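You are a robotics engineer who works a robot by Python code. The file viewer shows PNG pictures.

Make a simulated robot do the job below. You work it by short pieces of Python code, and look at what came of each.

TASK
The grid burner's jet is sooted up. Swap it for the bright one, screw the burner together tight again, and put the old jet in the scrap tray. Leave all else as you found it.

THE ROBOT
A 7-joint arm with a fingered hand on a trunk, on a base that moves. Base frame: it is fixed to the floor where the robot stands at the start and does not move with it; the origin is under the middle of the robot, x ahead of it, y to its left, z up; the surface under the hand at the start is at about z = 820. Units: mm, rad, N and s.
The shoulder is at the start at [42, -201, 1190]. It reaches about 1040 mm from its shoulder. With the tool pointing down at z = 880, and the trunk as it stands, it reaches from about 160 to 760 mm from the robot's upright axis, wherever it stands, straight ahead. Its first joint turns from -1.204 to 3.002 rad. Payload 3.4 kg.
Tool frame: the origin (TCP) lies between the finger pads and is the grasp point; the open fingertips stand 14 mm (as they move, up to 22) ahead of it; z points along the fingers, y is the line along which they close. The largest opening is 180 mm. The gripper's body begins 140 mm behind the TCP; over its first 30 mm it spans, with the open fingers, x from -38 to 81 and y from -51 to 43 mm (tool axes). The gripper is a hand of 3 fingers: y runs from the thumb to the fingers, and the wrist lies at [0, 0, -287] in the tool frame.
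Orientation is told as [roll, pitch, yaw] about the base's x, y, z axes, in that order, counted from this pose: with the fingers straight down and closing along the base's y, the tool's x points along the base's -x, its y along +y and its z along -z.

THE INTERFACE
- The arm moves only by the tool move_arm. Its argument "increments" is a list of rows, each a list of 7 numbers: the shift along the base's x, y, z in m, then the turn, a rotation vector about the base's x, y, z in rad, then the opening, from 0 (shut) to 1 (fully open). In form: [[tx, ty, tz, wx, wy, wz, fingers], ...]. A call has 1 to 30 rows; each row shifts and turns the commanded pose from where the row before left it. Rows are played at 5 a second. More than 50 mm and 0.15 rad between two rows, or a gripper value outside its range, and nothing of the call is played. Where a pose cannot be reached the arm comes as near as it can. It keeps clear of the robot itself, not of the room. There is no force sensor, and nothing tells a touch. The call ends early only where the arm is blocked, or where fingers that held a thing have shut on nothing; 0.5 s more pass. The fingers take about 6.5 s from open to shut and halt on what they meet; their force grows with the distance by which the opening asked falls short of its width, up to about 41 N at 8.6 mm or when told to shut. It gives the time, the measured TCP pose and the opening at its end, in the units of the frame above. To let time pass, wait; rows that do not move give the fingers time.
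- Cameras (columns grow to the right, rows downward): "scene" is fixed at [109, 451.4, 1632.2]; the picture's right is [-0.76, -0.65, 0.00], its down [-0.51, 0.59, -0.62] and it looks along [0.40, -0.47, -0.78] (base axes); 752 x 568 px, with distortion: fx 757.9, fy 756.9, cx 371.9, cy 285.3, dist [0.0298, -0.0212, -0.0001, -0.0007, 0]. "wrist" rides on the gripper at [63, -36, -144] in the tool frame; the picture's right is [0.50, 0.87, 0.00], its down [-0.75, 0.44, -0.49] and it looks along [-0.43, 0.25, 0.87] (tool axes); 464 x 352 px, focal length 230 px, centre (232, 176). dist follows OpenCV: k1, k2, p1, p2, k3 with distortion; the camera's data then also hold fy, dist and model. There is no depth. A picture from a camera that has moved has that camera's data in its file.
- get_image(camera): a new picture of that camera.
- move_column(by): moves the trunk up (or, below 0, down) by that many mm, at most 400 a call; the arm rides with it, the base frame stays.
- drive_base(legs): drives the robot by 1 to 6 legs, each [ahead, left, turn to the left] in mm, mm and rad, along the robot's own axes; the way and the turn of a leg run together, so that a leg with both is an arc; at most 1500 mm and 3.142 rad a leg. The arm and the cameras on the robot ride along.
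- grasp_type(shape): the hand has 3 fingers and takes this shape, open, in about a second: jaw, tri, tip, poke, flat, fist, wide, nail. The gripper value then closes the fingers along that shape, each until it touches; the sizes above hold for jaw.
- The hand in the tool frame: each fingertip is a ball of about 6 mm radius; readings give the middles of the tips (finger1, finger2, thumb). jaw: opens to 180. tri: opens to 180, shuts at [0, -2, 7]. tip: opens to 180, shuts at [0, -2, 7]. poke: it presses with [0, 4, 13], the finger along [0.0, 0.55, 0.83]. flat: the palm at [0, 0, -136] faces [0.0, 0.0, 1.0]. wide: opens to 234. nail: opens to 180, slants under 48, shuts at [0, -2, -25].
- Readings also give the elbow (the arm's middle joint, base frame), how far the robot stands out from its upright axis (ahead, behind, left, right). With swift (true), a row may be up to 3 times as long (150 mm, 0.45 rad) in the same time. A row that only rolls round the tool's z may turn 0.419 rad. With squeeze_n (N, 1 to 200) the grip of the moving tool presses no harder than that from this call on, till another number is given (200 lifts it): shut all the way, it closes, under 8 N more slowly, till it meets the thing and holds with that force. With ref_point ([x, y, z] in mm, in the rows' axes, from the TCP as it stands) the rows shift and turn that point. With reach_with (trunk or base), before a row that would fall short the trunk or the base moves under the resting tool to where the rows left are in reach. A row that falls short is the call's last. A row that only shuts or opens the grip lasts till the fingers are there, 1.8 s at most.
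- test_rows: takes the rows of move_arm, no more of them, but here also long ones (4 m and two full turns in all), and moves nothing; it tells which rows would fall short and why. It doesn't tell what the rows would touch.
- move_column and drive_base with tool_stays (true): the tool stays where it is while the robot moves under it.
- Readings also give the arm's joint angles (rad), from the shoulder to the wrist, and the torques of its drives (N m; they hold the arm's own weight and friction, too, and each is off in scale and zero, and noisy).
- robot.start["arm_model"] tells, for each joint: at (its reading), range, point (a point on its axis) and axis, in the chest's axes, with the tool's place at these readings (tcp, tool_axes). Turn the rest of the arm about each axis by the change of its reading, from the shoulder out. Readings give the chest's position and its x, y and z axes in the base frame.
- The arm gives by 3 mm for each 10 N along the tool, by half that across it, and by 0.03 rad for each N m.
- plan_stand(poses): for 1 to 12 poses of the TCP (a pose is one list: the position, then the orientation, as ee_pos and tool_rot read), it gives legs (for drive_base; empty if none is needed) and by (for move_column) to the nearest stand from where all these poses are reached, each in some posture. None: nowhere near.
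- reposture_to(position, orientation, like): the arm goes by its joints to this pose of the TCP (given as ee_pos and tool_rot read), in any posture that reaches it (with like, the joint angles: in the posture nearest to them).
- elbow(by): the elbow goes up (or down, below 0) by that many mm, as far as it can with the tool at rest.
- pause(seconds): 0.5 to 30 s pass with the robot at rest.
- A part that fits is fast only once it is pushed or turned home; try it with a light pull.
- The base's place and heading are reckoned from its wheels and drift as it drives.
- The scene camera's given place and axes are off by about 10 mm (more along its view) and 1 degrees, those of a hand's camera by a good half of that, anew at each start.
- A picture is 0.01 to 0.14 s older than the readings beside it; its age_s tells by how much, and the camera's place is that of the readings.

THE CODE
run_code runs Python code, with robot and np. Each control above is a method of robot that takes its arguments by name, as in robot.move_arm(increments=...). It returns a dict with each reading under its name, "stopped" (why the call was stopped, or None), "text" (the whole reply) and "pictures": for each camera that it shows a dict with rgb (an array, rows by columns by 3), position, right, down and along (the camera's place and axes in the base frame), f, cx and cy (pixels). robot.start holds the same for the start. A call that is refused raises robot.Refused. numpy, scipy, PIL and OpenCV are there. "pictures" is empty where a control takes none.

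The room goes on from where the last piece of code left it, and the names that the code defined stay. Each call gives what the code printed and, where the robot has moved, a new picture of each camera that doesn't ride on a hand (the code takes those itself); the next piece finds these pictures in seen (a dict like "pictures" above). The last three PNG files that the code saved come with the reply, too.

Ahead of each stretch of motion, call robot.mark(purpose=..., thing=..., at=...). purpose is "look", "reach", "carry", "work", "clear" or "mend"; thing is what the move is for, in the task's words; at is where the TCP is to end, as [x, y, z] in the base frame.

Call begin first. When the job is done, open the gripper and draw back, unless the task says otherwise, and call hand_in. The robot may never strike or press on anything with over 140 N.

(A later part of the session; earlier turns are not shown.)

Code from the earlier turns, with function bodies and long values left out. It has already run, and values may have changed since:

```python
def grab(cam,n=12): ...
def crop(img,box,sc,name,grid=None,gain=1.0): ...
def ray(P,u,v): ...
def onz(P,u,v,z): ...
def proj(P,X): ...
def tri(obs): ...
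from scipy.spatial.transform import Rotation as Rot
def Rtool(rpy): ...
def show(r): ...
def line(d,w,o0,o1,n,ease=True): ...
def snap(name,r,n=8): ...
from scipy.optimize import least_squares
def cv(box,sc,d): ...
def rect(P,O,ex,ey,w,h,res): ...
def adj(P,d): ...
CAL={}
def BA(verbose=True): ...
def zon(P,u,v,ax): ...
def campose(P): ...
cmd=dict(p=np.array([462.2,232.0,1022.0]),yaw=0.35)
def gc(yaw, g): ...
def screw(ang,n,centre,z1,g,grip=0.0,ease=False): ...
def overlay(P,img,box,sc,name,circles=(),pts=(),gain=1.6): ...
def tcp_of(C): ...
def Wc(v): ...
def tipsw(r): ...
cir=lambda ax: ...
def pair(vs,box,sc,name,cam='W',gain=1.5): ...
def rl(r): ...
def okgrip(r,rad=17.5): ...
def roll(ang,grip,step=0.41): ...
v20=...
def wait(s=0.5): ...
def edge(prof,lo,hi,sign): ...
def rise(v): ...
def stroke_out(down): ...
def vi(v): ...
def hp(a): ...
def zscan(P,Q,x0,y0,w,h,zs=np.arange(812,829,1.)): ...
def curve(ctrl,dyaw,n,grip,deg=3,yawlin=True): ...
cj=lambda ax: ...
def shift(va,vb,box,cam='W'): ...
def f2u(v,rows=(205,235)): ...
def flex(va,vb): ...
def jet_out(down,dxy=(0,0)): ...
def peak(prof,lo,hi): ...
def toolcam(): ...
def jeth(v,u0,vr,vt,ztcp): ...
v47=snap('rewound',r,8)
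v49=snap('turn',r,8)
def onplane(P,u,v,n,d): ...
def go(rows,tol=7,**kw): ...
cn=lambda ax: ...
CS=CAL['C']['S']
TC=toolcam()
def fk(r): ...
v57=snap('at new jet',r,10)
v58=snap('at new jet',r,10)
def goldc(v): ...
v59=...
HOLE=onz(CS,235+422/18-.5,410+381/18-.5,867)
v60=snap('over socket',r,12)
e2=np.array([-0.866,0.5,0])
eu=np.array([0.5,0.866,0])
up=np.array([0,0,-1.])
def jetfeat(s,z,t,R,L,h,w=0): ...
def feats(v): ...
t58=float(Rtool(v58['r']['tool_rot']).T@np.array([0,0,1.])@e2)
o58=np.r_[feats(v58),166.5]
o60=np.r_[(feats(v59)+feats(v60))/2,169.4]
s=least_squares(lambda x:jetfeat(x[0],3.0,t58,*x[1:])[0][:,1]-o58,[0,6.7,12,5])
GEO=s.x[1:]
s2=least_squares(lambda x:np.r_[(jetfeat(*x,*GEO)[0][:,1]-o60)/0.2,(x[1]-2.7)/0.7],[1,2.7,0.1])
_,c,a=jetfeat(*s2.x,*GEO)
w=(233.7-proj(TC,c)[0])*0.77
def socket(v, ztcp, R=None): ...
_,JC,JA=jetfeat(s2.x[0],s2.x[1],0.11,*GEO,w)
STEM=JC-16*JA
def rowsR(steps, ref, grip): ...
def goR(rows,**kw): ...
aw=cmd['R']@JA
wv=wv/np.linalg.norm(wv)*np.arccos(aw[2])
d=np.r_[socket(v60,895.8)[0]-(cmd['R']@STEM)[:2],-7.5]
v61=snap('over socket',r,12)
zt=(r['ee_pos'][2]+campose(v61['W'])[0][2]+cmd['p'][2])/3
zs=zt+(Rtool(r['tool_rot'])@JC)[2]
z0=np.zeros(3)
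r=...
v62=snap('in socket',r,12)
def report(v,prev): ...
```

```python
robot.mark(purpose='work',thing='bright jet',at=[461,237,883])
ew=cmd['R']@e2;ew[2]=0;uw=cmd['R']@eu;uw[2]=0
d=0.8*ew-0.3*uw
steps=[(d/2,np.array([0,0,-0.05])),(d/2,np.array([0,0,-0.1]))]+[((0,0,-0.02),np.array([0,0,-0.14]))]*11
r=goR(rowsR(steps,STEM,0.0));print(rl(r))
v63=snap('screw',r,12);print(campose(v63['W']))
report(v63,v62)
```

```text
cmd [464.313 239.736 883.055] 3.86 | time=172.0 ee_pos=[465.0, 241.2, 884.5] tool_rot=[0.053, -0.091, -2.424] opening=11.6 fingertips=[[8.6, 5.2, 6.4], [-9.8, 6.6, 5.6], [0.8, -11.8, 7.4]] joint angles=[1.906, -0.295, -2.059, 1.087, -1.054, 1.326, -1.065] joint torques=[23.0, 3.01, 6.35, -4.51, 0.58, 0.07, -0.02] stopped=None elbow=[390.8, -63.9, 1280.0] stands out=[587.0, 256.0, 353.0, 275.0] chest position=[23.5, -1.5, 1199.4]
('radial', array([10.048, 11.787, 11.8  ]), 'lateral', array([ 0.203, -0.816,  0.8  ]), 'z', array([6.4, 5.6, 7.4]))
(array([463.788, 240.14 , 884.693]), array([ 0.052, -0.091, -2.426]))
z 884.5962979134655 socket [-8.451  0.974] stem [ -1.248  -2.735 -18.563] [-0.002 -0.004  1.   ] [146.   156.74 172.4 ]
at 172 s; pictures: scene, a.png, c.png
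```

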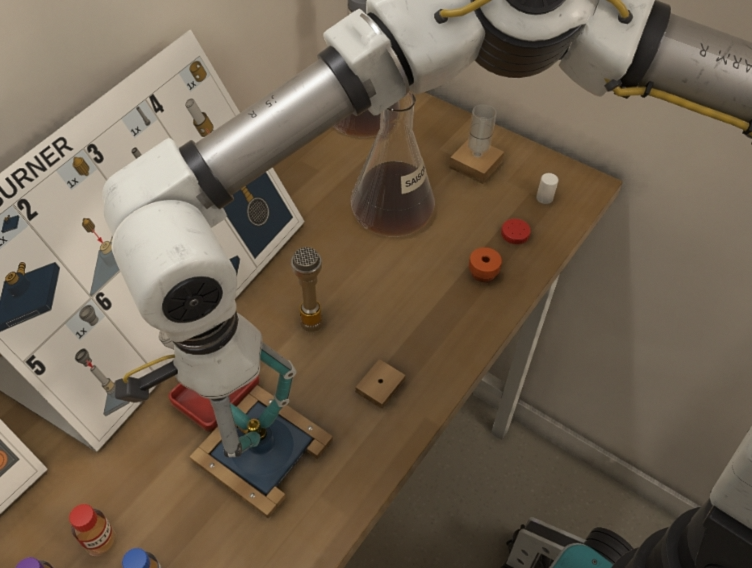

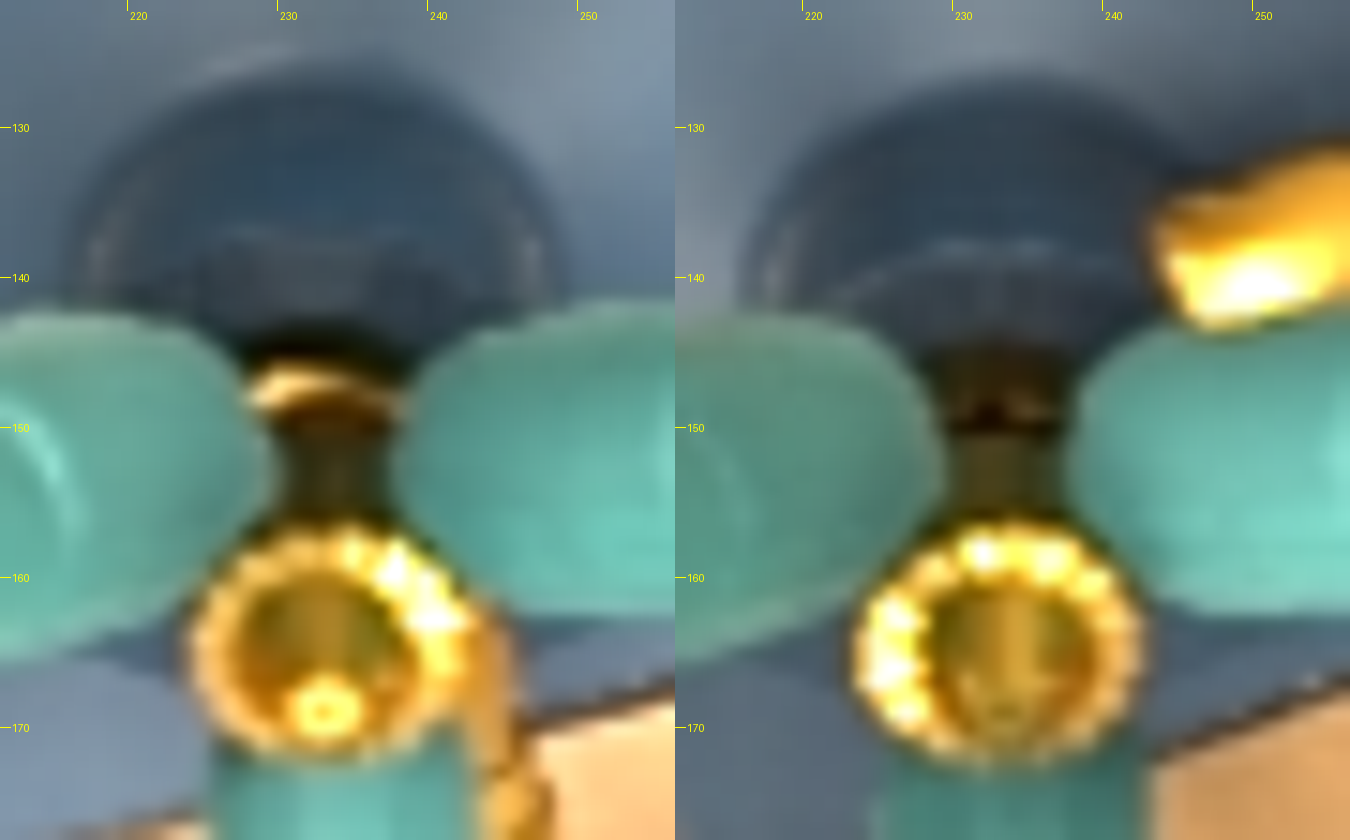

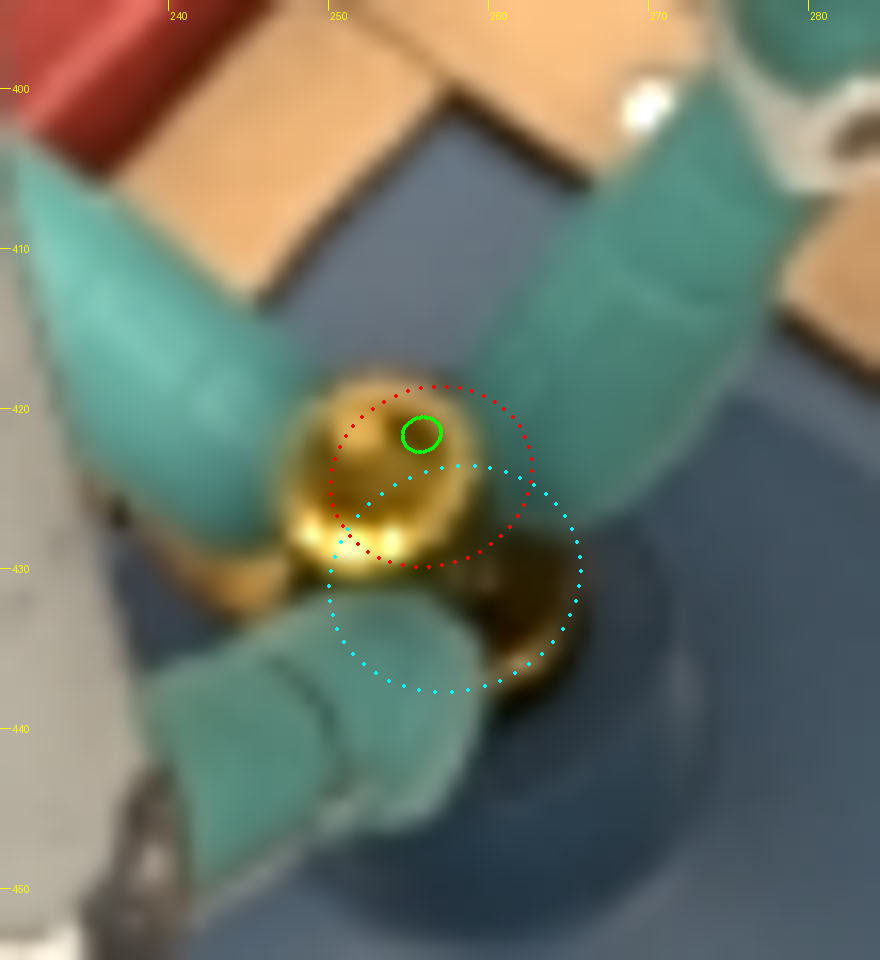

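```python
# automatic wrist pose from the fixture's top: align to a rectified reference
ZF=float(CAL['X']['iA'][2])
REFV=vi(v20)
def fixture_obs(v,C0,ref=None):
    out={}
    for k in ['iA','iB','iC','iD','fB','fC','fD','gB','gD','sA','sB','sC','sD']:
        u,vv=proj(C0,CAL['X'][k]);out[k]=(round(u,1),round(vv,1))
    return out
C0=Wc(v63)
overlay(C0,v63['W']['rgb'],(150,45,330,215),7,'a.png',[((*HOLE[:2],867),8.6),((*HOLE[:2],859.3),13.7),((*HOLE[:2],838.5),14.6)],[CAL['X'][k] for k in ['iA','iB','iC','iD','fB','fC','fD','gB','gD','sA','sB','sC','sD']],gain=1.8)
sh=tri([(CS,230+378/16-.5,395+472/16-.5),(C0,232.8,164.55)]);print(sh)
tp=tri([(CS,230+362/16-.5,395+428/16-.5),(C0,233.3,169.0)]);print(tp)
p,e=campose(v63['W']);print(Rtool(e).T@(sh[0]-p),Rtool(e).T@(tp[0]-p))
```

```text
(array([462.594, 239.814, 885.163]), [0.01, 0.01])
(array([462.941, 239.956, 891.455]), [0.12, 0.12])
[-1.153 -0.518 -0.394] [-1.372 -0.073 -6.678]
at 172 s; pictures: a.png
```

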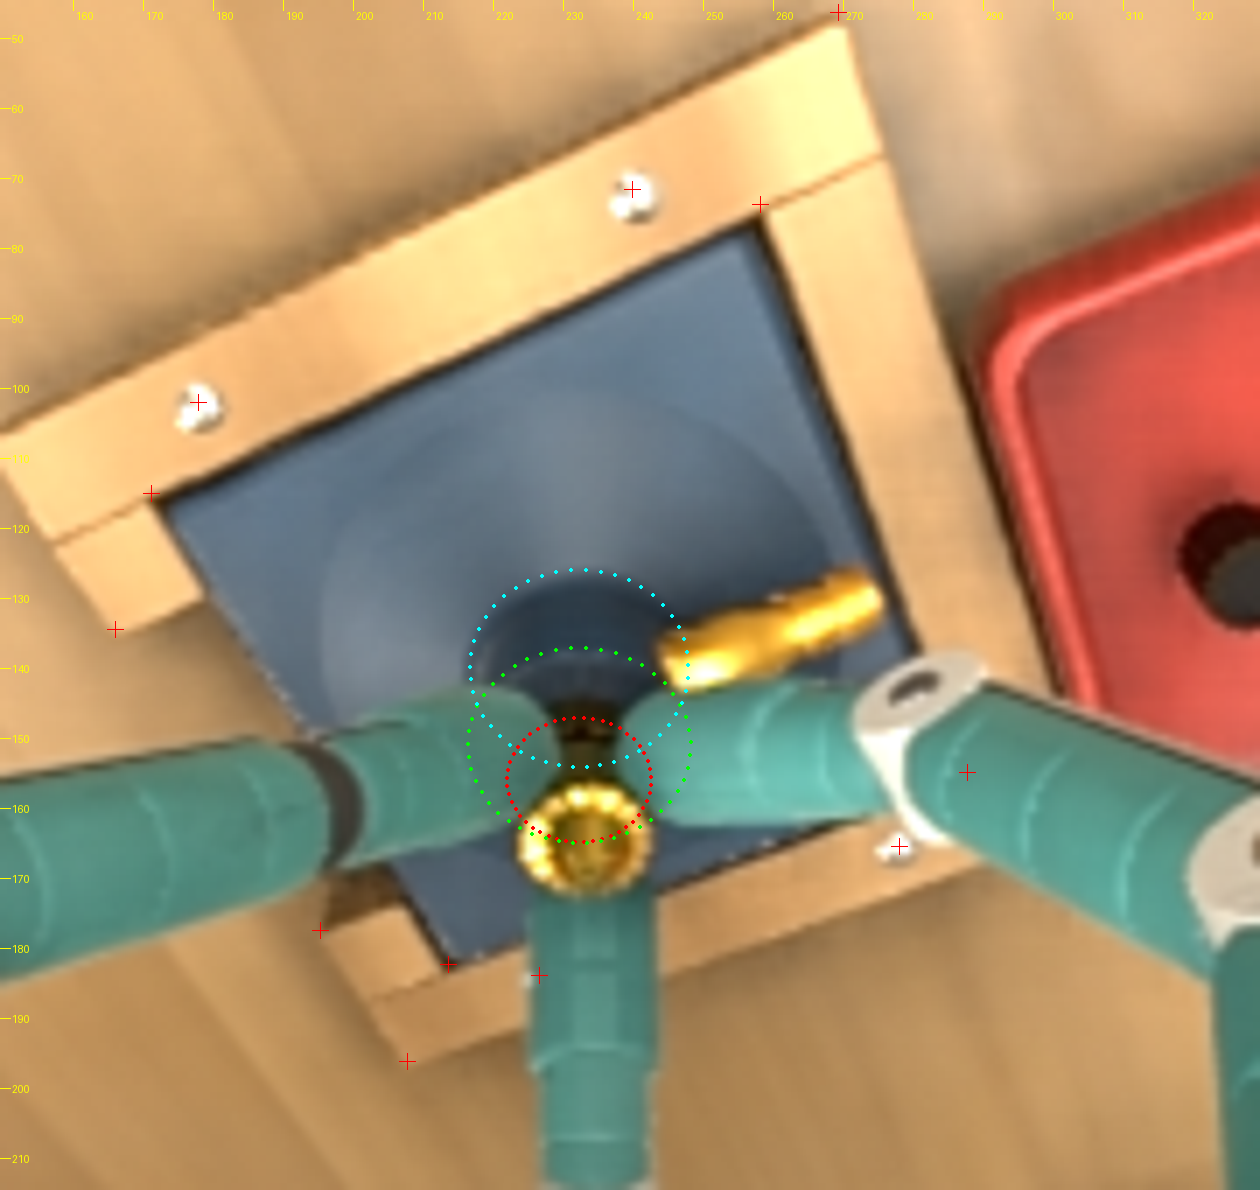

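```python
robot.mark(purpose='mend',thing='bright jet',at=[463,237,886])
print(tri([(CS,230+378/16-.5,395+472/16-.5),(C0,232.7,163.85)]))
STEM=np.array([-0.1,-0.7,17.6])
d=np.array([-1.0,-3.5,0])
r=goR(rowsR([((0,0,2.8),z0),(d*0.3,z0),(d*0.4,z0),(d*0.3,z0),((0,0,0),z0),((0,0,0),z0)],STEM,0.0));print(rl(r))
v64=snap('recentred',r,12);print(campose(v64['W']))
FK=['iA','iB','iC','iD','fB','fC','fD','gB','gD','sA','sB','sC','sD']
def report(v,zs):
    C0=Wc(v)
    overlay(C0,v['W']['rgb'],(205,120,261,180),16,'a.png',[((*HOLE[:2],867),8.6),((*HOLE[:2],859.3),13.7),((*HOLE[:2],838.5),14.6),((*HOLE[:2],zs),6.9),((*HOLE[:2],zs+6.2),1.5)],gain=2.0)
    overlay(CS,v['S']['rgb'],(230,395,285,455),16,'c.png',[((*HOLE[:2],zs),6.9),((*HOLE[:2],zs+6.2),1.5),((*HOLE[:2],867),8.6),((*HOLE[:2],838.5),14.6)],gain=1.8)
report(v64,886.3)
```

```text
(array([462.694, 239.886, 884.66 ]), [0.22, 0.22])
cmd [463.313 236.236 885.855] 3.86 | time=173.7 ee_pos=[463.9, 235.6, 886.5] tool_rot=[0.053, -0.091, -2.422] opening=9.2 fingertips=[[9.3, 4.3, 7.4], [-9.6, 5.7, 6.6], [0.3, -10.5, 7.8]] joint angles=[1.913, -0.283, -2.056, 1.107, -1.058, 1.325, -1.061] joint torques=[22.89, 2.83, 6.96, -5.13, 0.89, 0.21, -0.03] stopped=None elbow=[387.6, -68.1, 1285.0] stands out=[586.0, 256.0, 349.0, 274.0] chest position=[23.7, -1.3, 1199.4]
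('radial', array([10.204, 11.164, 10.5  ]), 'lateral', array([-0.926, -0.136,  0.3  ]), 'z', array([7.4, 6.6, 7.8]))
(array([463.226, 235.016, 887.297]), array([ 0.054, -0.091, -2.423]))
at 174 s; pictures: scene, a.png, c.png
```

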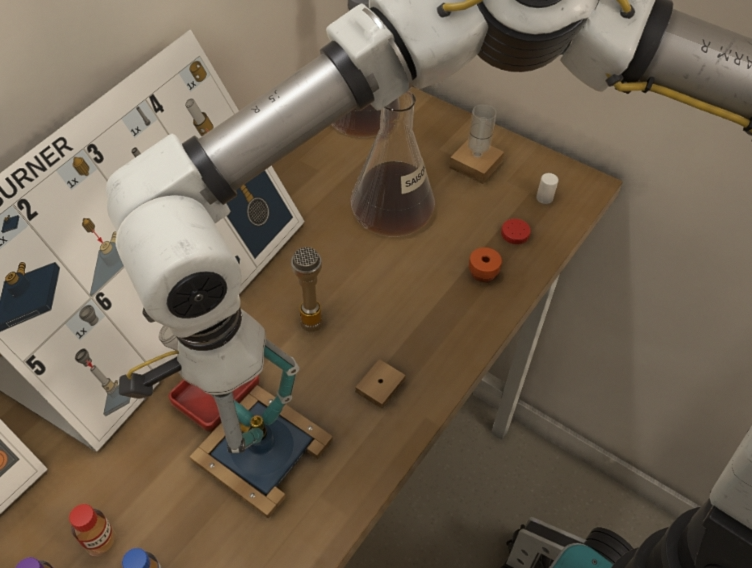

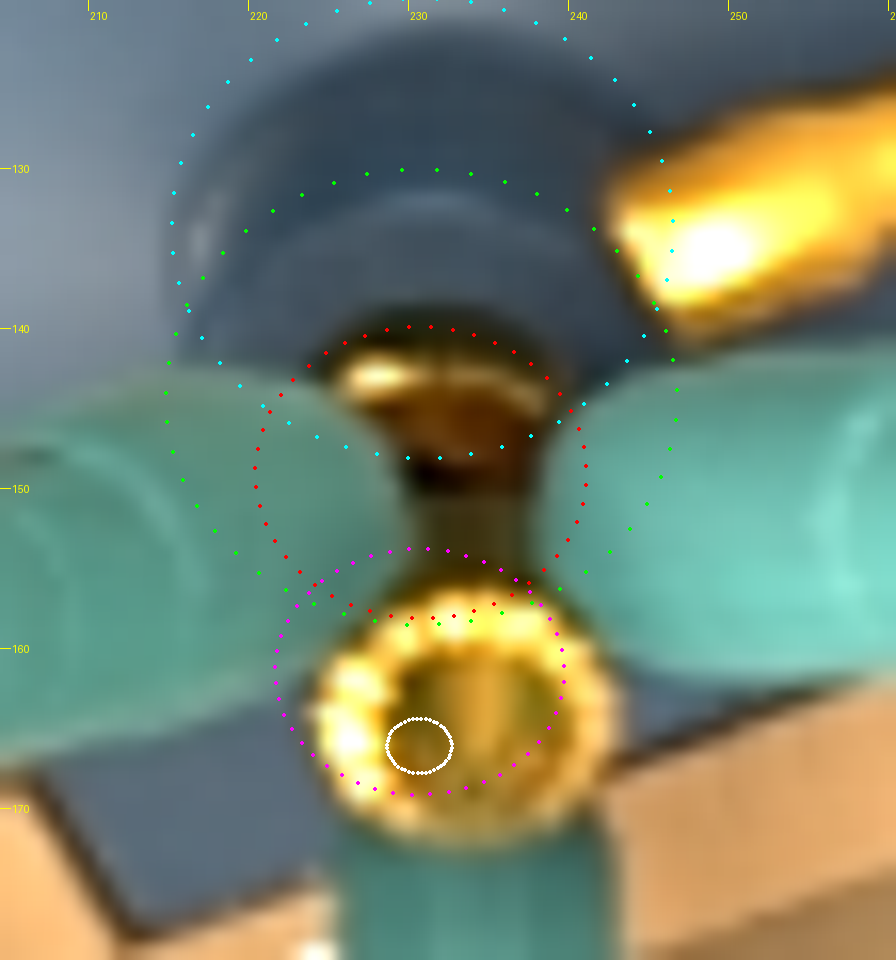

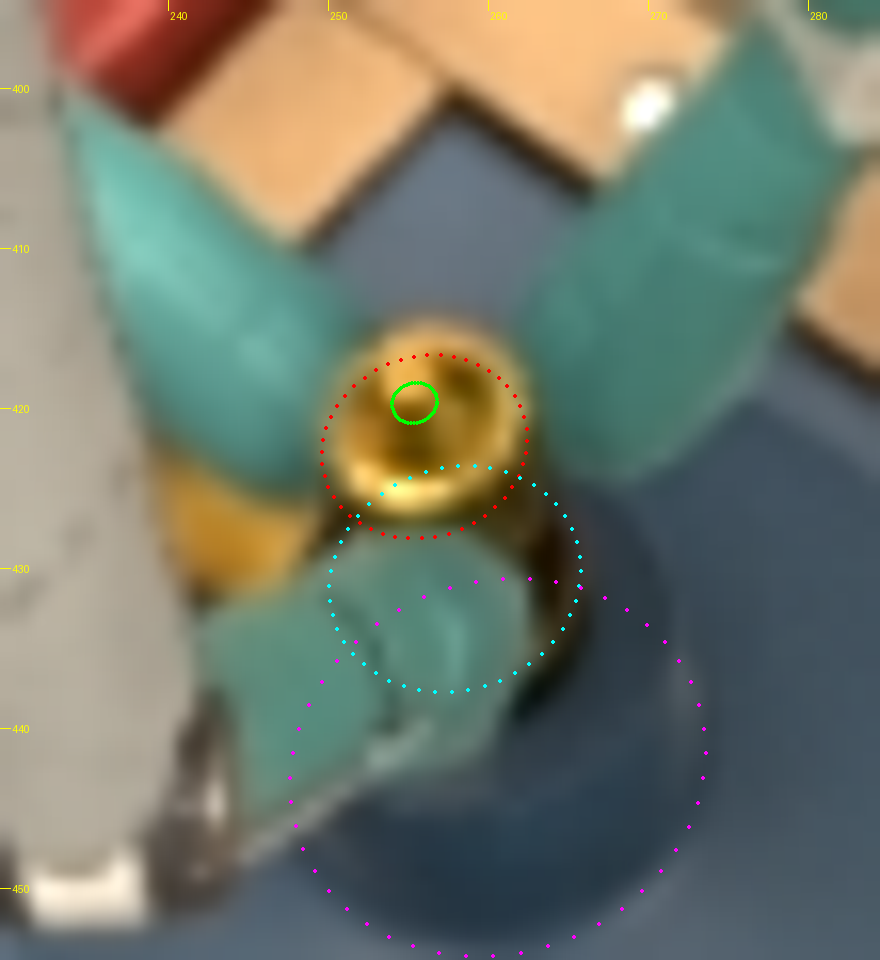

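```python
d=np.array([-1.0,1.0,0])
r=goR(rowsR([(d*0.5,z0),(d*0.5,z0),((0,0,0),z0),((0,0,0),z0)],STEM,0.0));print(rl(r))
v65=snap('recentred',r,12);print(campose(v65['W']))
report(v65,886.0)
```

```text
cmd [462.313 237.236 885.855] 3.86 | time=174.5 ee_pos=[461.8, 235.4, 886.3] tool_rot=[0.053, -0.091, -2.422] opening=9.1 fingertips=[[9.3, 4.3, 7.4], [-9.6, 5.7, 6.6], [0.3, -10.5, 7.8]] joint angles=[1.915, -0.283, -2.056, 1.114, -1.058, 1.323, -1.056] joint torques=[23.48, 4.18, 7.0, -4.76, 0.88, 0.26, -0.02] stopped=None elbow=[387.6, -68.1, 1285.0] stands out=[584.0, 256.0, 349.0, 274.0] chest position=[23.7, -1.3, 1199.4]
('radial', array([10.204, 11.164, 10.5  ]), 'lateral', array([-0.926, -0.136,  0.3  ]), 'z', array([7.4, 6.6, 7.8]))
(array([461.173, 237.233, 887.157]), array([ 0.051, -0.09 , -2.423]))
at 175 s; pictures: scene, a.png, c.png
```

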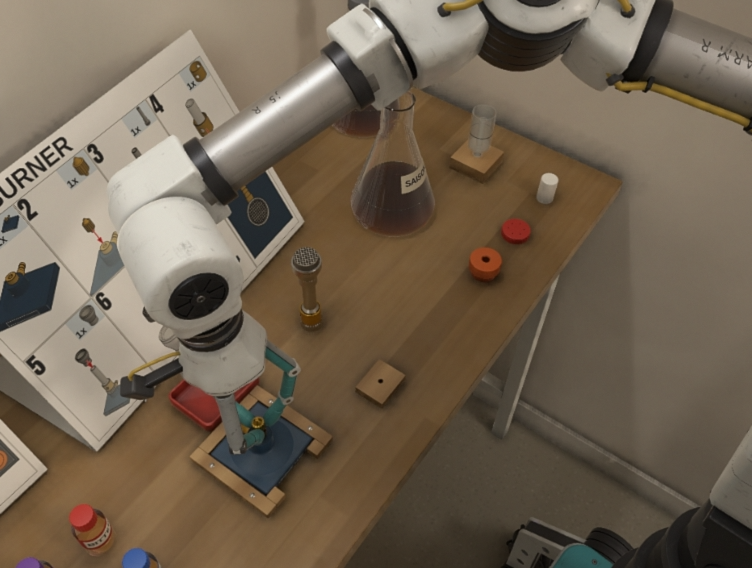

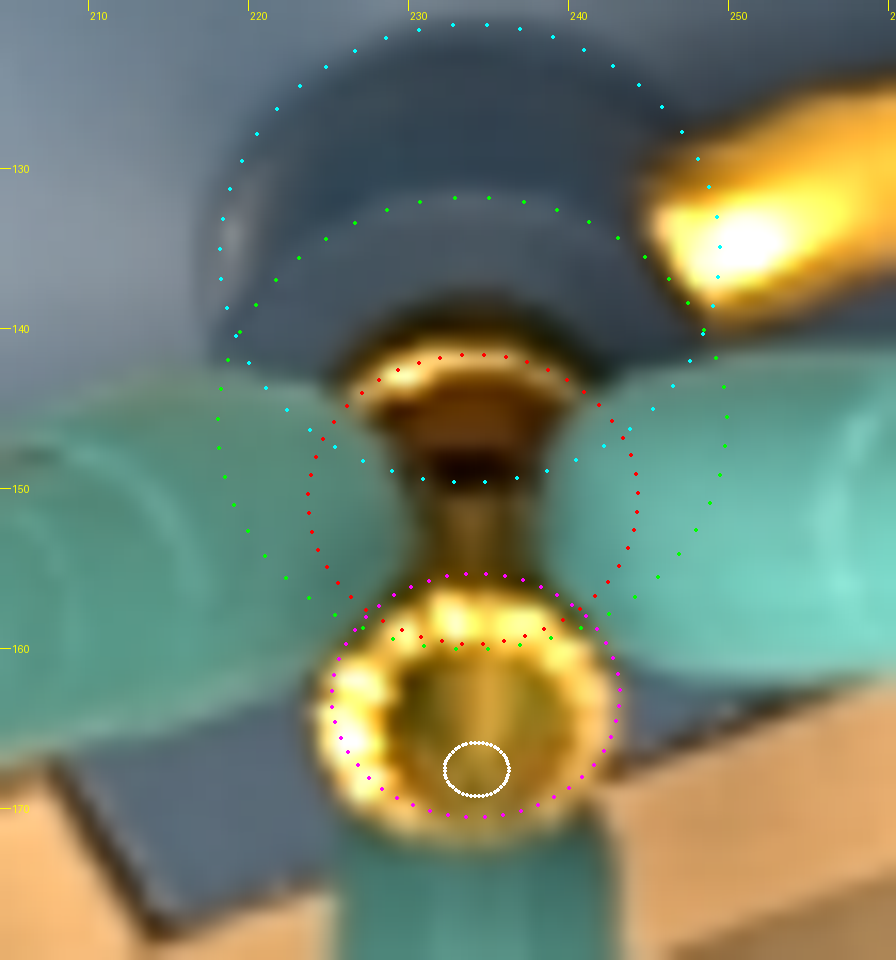

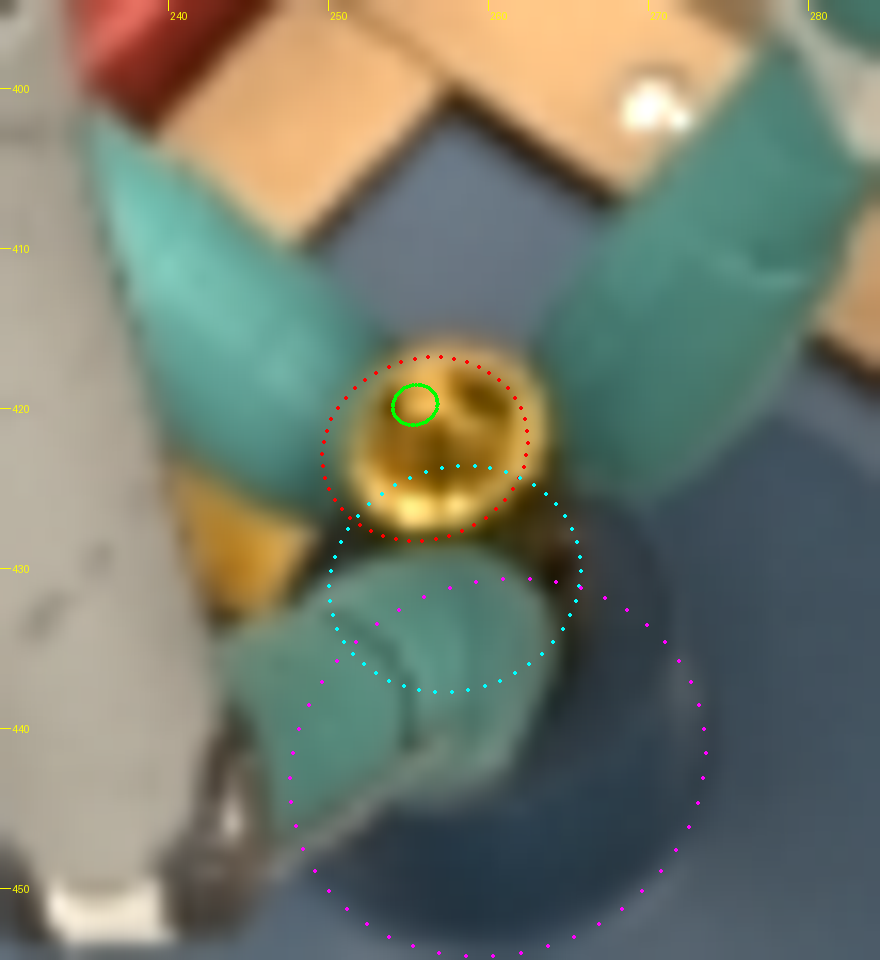

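```python
robot.mark(purpose='work',thing='bright jet',at=[462.5,237.5,881])
r=goR(rowsR([((0.3,0.5,0),z0),((0,0,-0.6),z0),((0,0,-0.8),z0),((0,0,-1.0),z0),((0,0,-1.0),z0),((0,0,-0.9),z0),((0,0,0),z0),((0,0,0),z0)],STEM,0.0));print(rl(r))
v66=snap('lowered',r,12);print(campose(v66['W']))
report(v66,882.0)
```

```text
cmd [462.613 237.736 881.555] 3.86 | time=176.3 ee_pos=[462.3, 238.5, 884.0] tool_rot=[0.053, -0.091, -2.422] opening=11.1 fingertips=[[8.9, 4.5, 6.8], [-9.6, 5.7, 6.6], [0.3, -10.5, 7.8]] joint angles=[1.908, -0.284, -2.059, 1.107, -1.061, 1.319, -1.058] joint torques=[21.62, 3.76, 5.85, -4.54, 0.52, 0.29, -0.02] stopped=None elbow=[390.9, -64.9, 1279.3] stands out=[585.0, 256.0, 350.0, 274.0] chest position=[23.3, -1.2, 1199.4]
('radial', array([ 9.957, 11.164, 10.5  ]), 'lateral', array([-0.553, -0.136,  0.3  ]), 'z', array([6.8, 6.6, 7.8]))
(array([461.038, 236.6  , 884.076]), array([ 0.05 , -0.092, -2.423]))
at 176 s; pictures: scene, a.png, c.png
```

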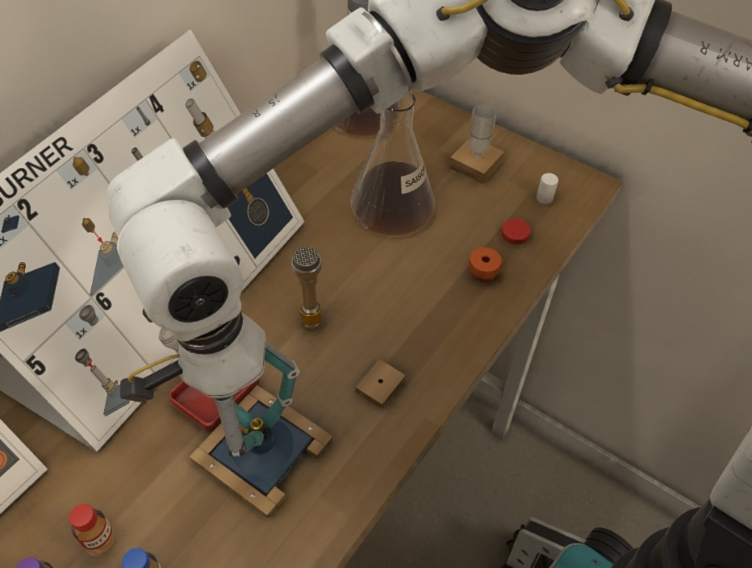

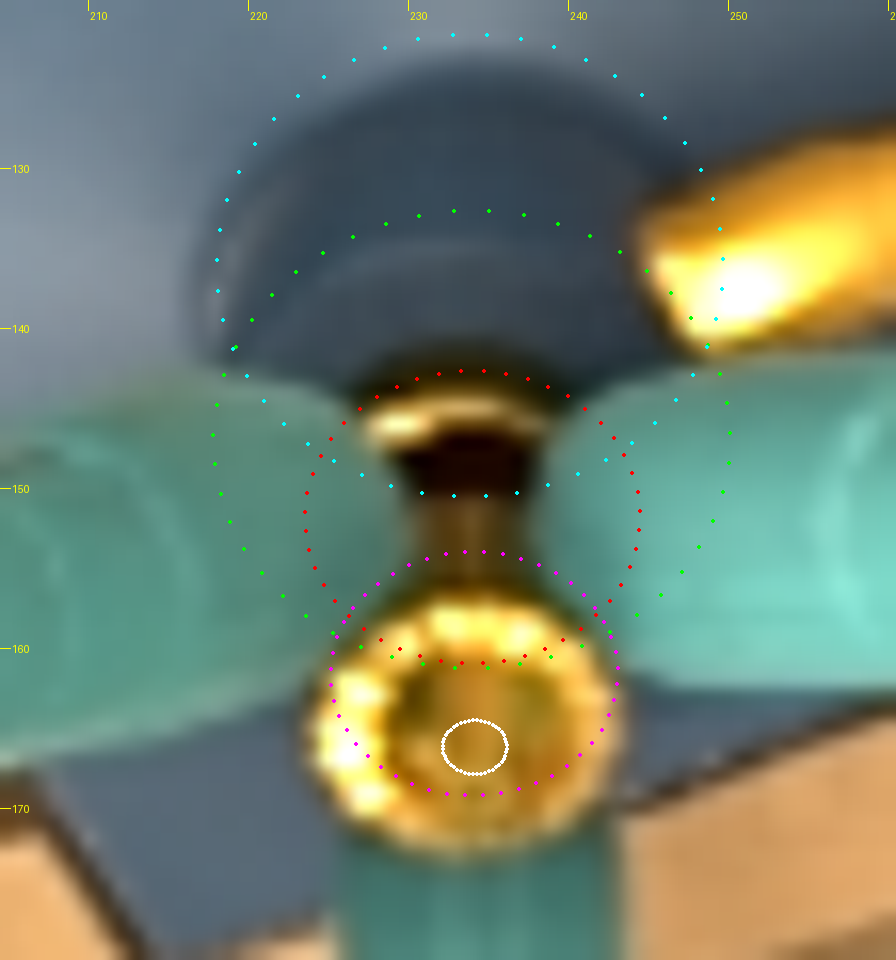

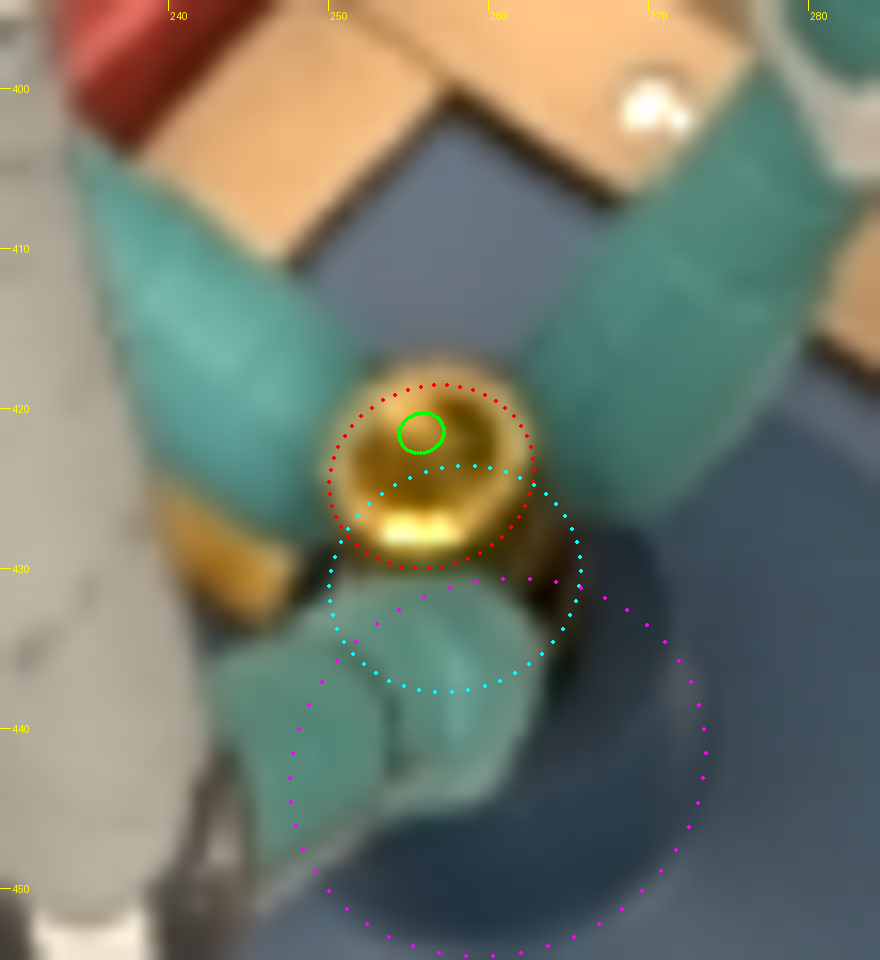

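```python
print(onz(TC,233.45,164.4,-0.3))
STEM=np.array([0.4,-0.8,17.6])
steps=[((0,0,0.2),np.array([0,0,-0.07]))]+[((0,0,0),np.array([0,0,-0.14]))]*13
r=goR(rowsR(steps,STEM,0.0));print(rl(r))
v67=snap('screw',r,12);print(campose(v67['W']))
report(v67,883.5)
```

```text
[-0.849 -0.108 -0.3  ]
cmd [462.414 235.658 881.755] 1.97 | time=179.7 ee_pos=[461.4, 235.2, 881.5] tool_rot=[0.051, -0.096, 1.971] opening=11.1 fingertips=[[8.9, 4.5, 6.8], [-9.6, 5.7, 6.6], [0.3, -10.5, 7.8]] joint angles=[1.97, -0.182, -2.157, 1.255, -0.887, 1.079, 0.745] joint torques=[24.43, 3.42, 6.92, -5.25, 0.91, 0.22, 0.04] stopped=None elbow=[396.7, -102.9, 1304.9] stands out=[601.0, 256.0, 276.0, 270.0] chest position=[24.3, -0.0, 1200.7]
('radial', array([ 9.957, 11.164, 10.5  ]), 'lateral', array([-0.553, -0.136,  0.3  ]), 'z', array([6.8, 6.6, 7.8]))
(array([462.548, 234.7  , 881.612]), array([ 0.05 , -0.094,  1.971]))
at 180 s; pictures: scene, a.png, c.png
```

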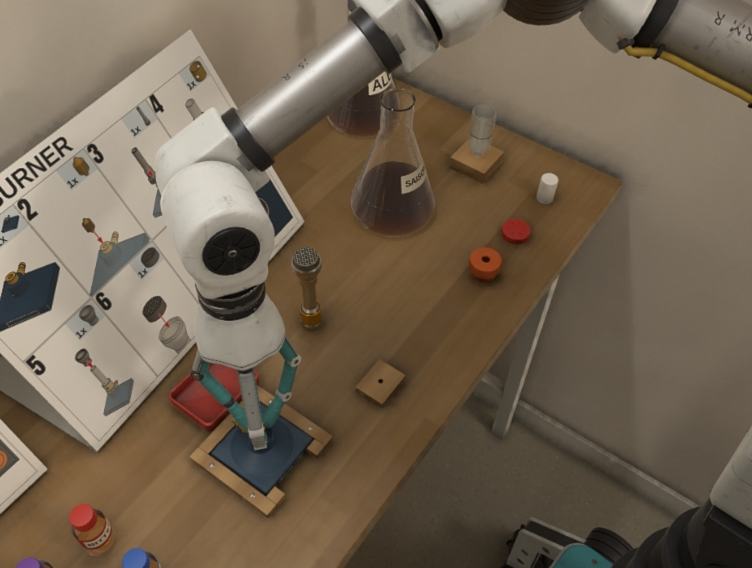

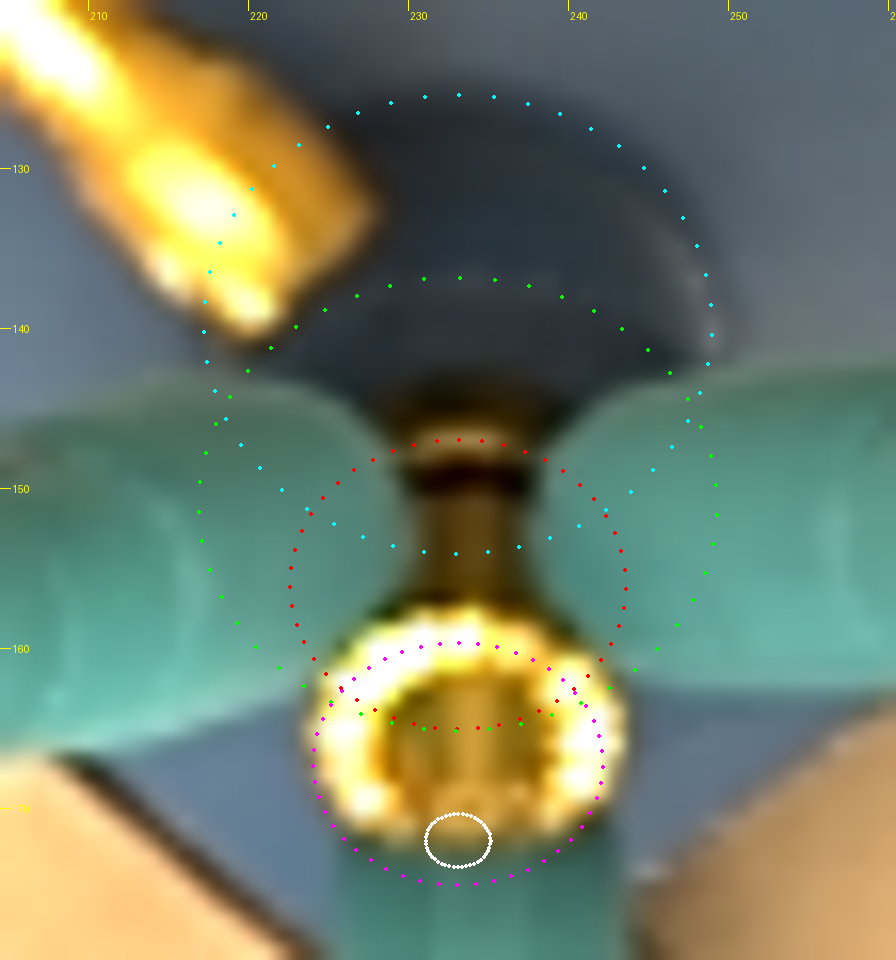

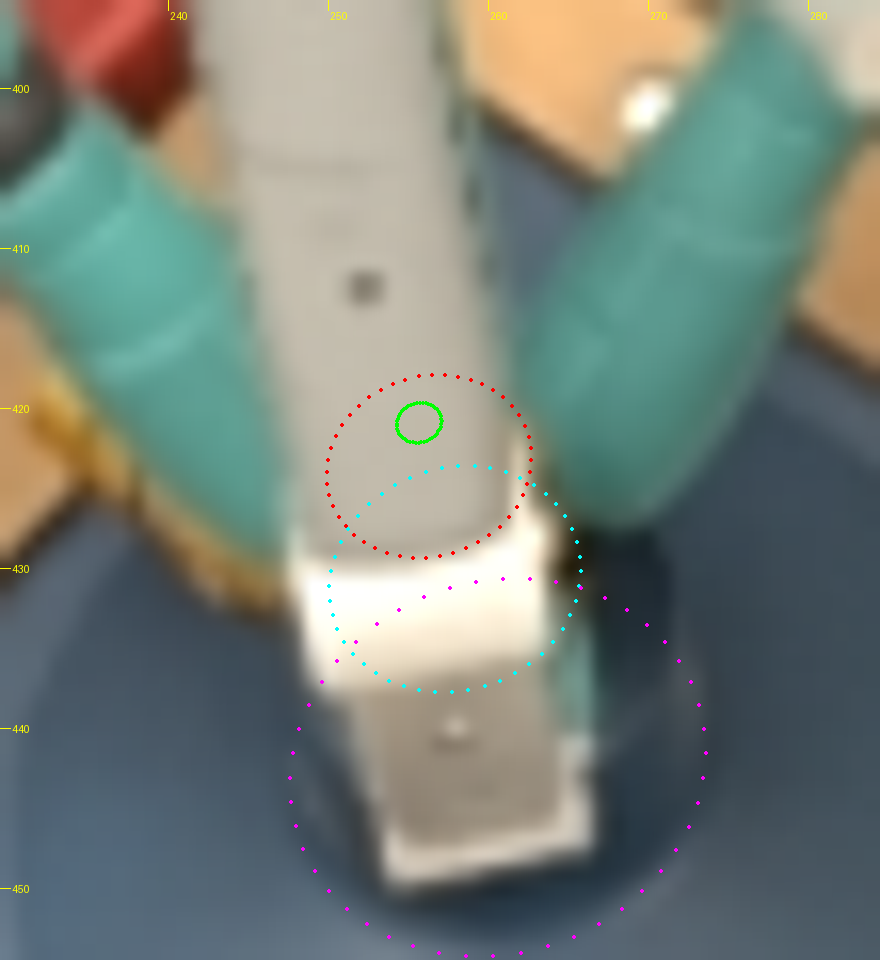

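```python
steps=[((0,0,-0.7),np.array([0,0,-0.07])),((0,0,-0.5),np.array([0,0,-0.14]))]+[((0,0,-0.02),np.array([0,0,-0.14]))]*12
r=goR(rowsR(steps,STEM,0.0));print(rl(r))
v68=snap('screw',r,12);print(campose(v68['W']))
r=goR(rowsR([((0,0,1.6),z0),((0,0,1.6),z0),((0,0,0),z0),((0,0,0),z0)],STEM,0.0));print(rl(r))
v69=snap('pull',r,12);print(campose(v69['W']))
report(v69,882)
pair([v68,v69],(212,122,257,178),15,'b.png',gain=2.0)
```

```text
cmd [460.503 236.499 880.315] 0.08 | time=183.1 ee_pos=[460.5, 235.6, 881.2] tool_rot=[0.055, -0.088, 0.078] opening=9.5 fingertips=[[9.3, 4.8, 7.5], [-9.6, 6.6, 6.6], [0.3, -10.5, 7.8]] joint angles=[2.122, -0.246, -2.246, 1.4, -0.92, 0.897, 2.78] joint torques=[22.2, 5.25, 5.24, -5.31, 0.73, 0.27, 0.07] stopped=None elbow=[373.7, -82.0, 1354.5] stands out=[548.0, 256.0, 275.0, 273.0] chest position=[23.9, -0.1, 1200.7]
('radial', array([10.454, 11.614, 10.5  ]), 'lateral', array([-0.493, -0.916,  0.3  ]), 'z', array([7.5, 6.6, 7.8]))
(array([459.509, 234.422, 881.567]), array([ 0.054, -0.086,  0.079]))
cmd [460.503 236.499 883.515] 0.08 | time=184.3 ee_pos=[461.1, 235.6, 882.5] tool_rot=[0.053, -0.088, 0.08] opening=10.1 fingertips=[[9.3, 4.8, 7.5], [-9.2, 6.0, 7.3], [0.3, -10.5, 7.8]] joint angles=[2.126, -0.246, -2.244, 1.401, -0.92, 0.899, 2.779] joint torques=[23.31, 6.95, 6.35, -6.52, 0.75, 0.09, 0.05] stopped=None elbow=[374.3, -82.9, 1353.1] stands out=[548.0, 256.0, 275.0, 273.0] chest position=[24.3, 0.2, 1200.6]
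('radial', array([10.454, 10.967, 10.5  ]), 'lateral', array([-0.493, -0.596,  0.3  ]), 'z', array([7.5, 7.3, 7.8]))
(array([461.098, 234.512, 883.276]), array([ 0.052, -0.087,  0.08 ]))
at 184 s; pictures: scene, a.png, c.png, b.png
```

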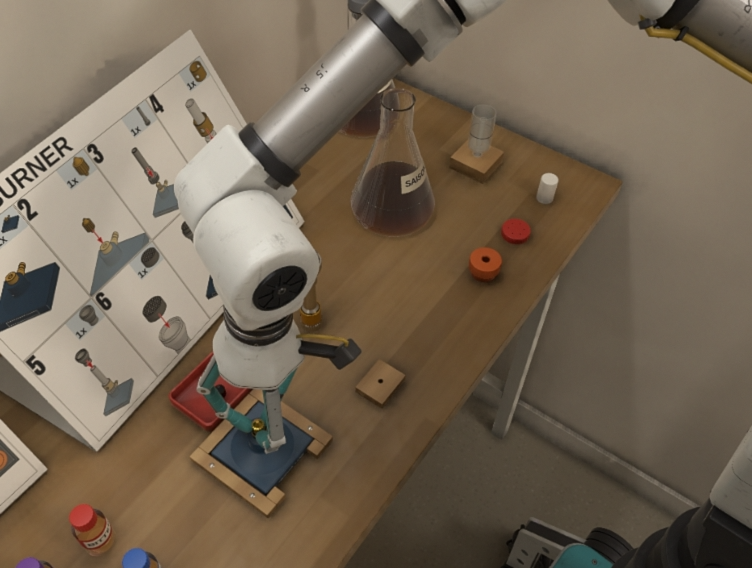

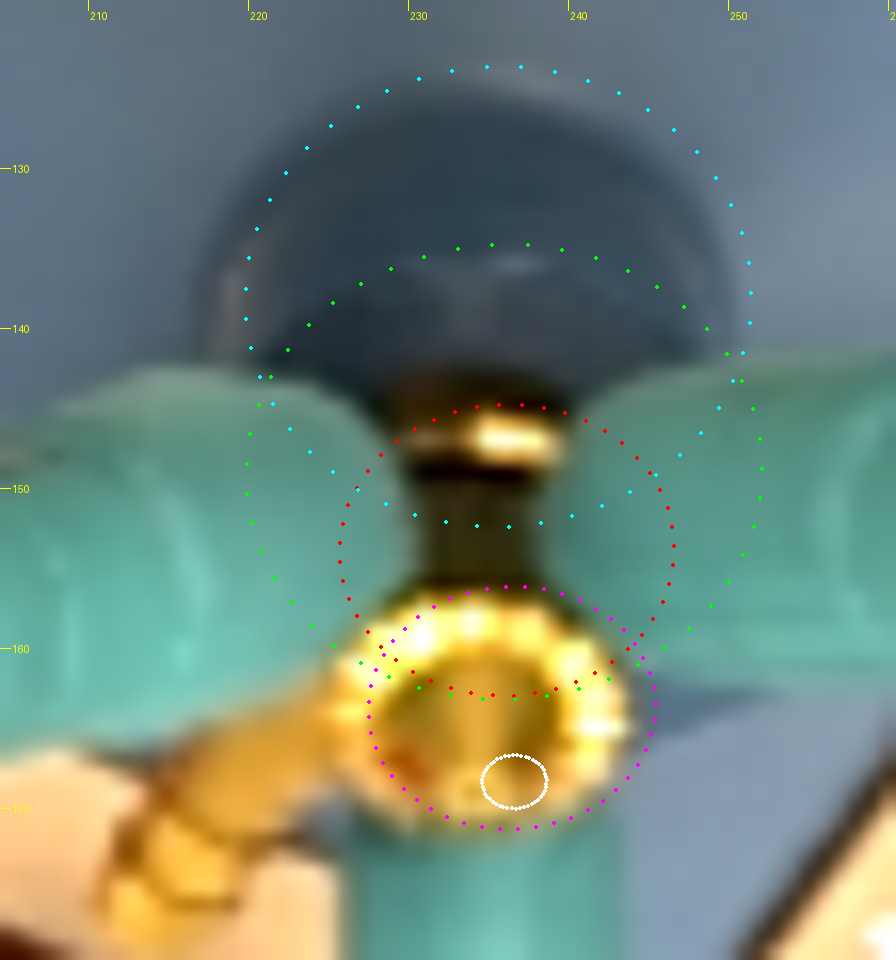

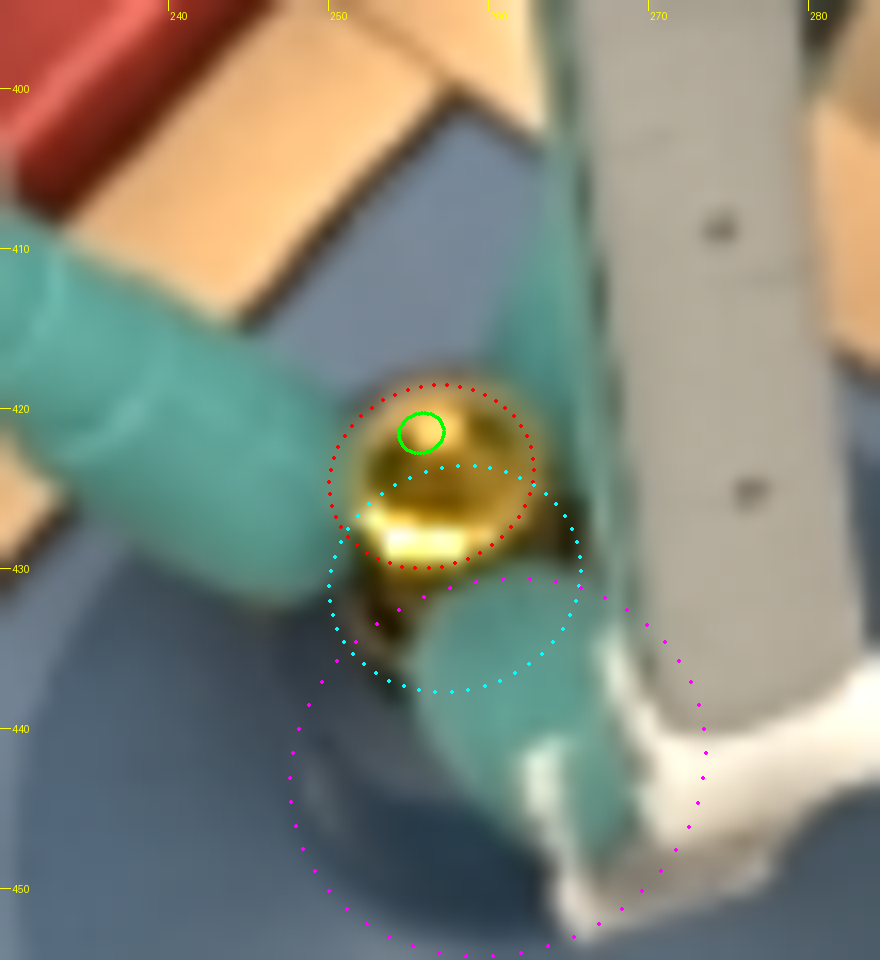

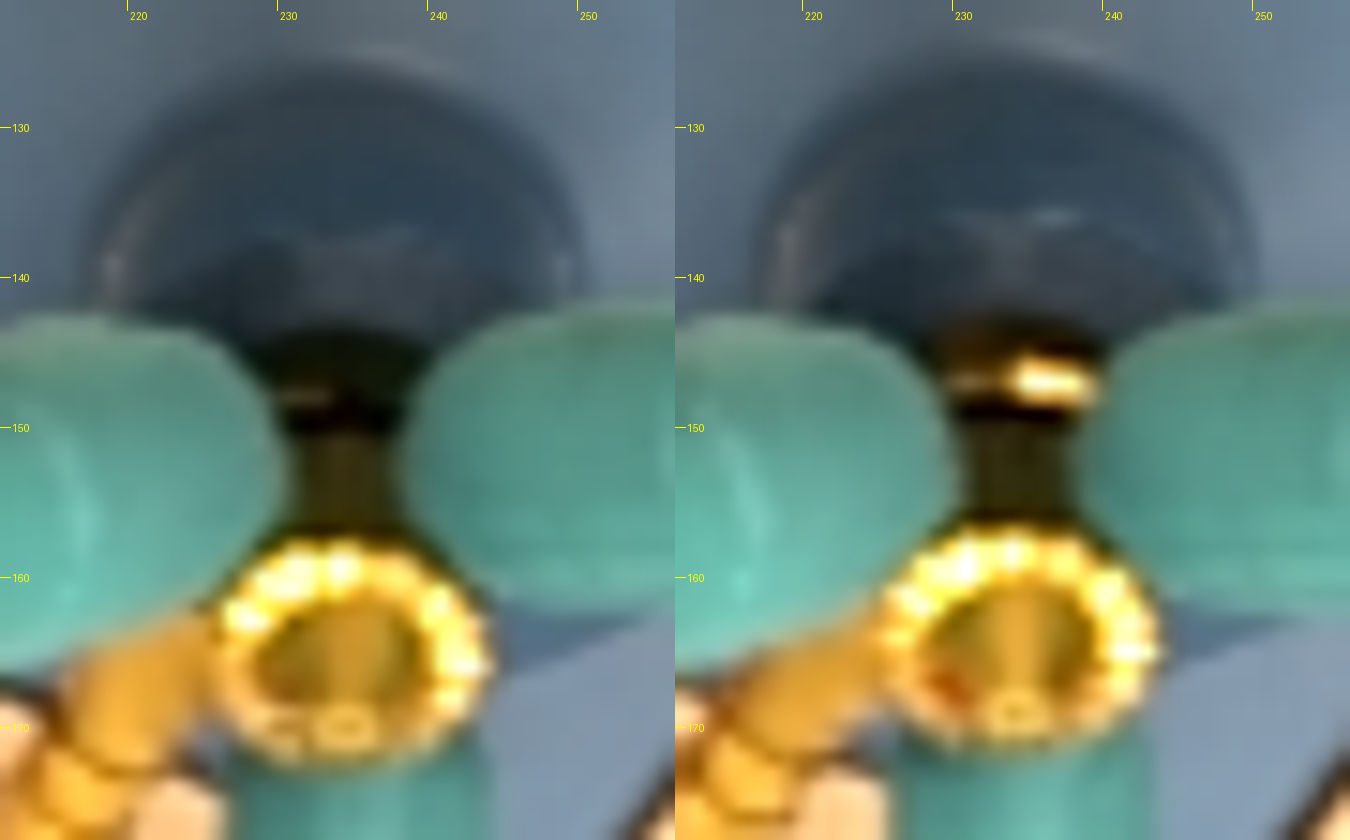

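```python
zt=cmd['R'][:,2];wv=np.cross(zt,[0,0,-1.]);wv=wv/np.linalg.norm(wv)*np.arccos(-zt[2]);print(wv)
d=np.array([460.9,236.6,883.6])-cmd['p']
OJ=0.13
rows=[[0,0,0,0,0,0,OJ]]+[[*(d/2000).tolist(),*(wv/2).tolist(),OJ]]*2+roll(5.5,OJ)+[[0,0,0,0,0,0,OJ]]
r=goR(rows)
v70=snap('rewound',r,12);print(campose(v70['W']))
report(v70,882)
```

```text
[-0.062  0.091  0.   ]
cmd [460.9 236.6 883.6] 5.58 | time=189.2 ee_pos=[460.3, 236.1, 885.5] tool_rot=[-0.004, 0.007, -0.702] opening=23.5 fingertips=[[15.8, 8.5, 6.8], [-15.4, 9.4, 6.9], [-0.2, -17.6, 6.8]] joint angles=[1.731, -0.147, -1.778, 1.225, -1.4, 1.396, -2.663] joint torques=[23.64, 1.18, 8.96, -2.6, 0.72, 0.18, 0.01] stopped=None elbow=[414.5, -112.6, 1230.5] stands out=[573.0, 256.0, 303.0, 269.0] chest position=[24.2, -0.6, 1202.1]
(array([460.237, 234.335, 884.083]), array([-0.004,  0.009, -0.702]))
at 189 s; pictures: scene, a.png, c.png
```

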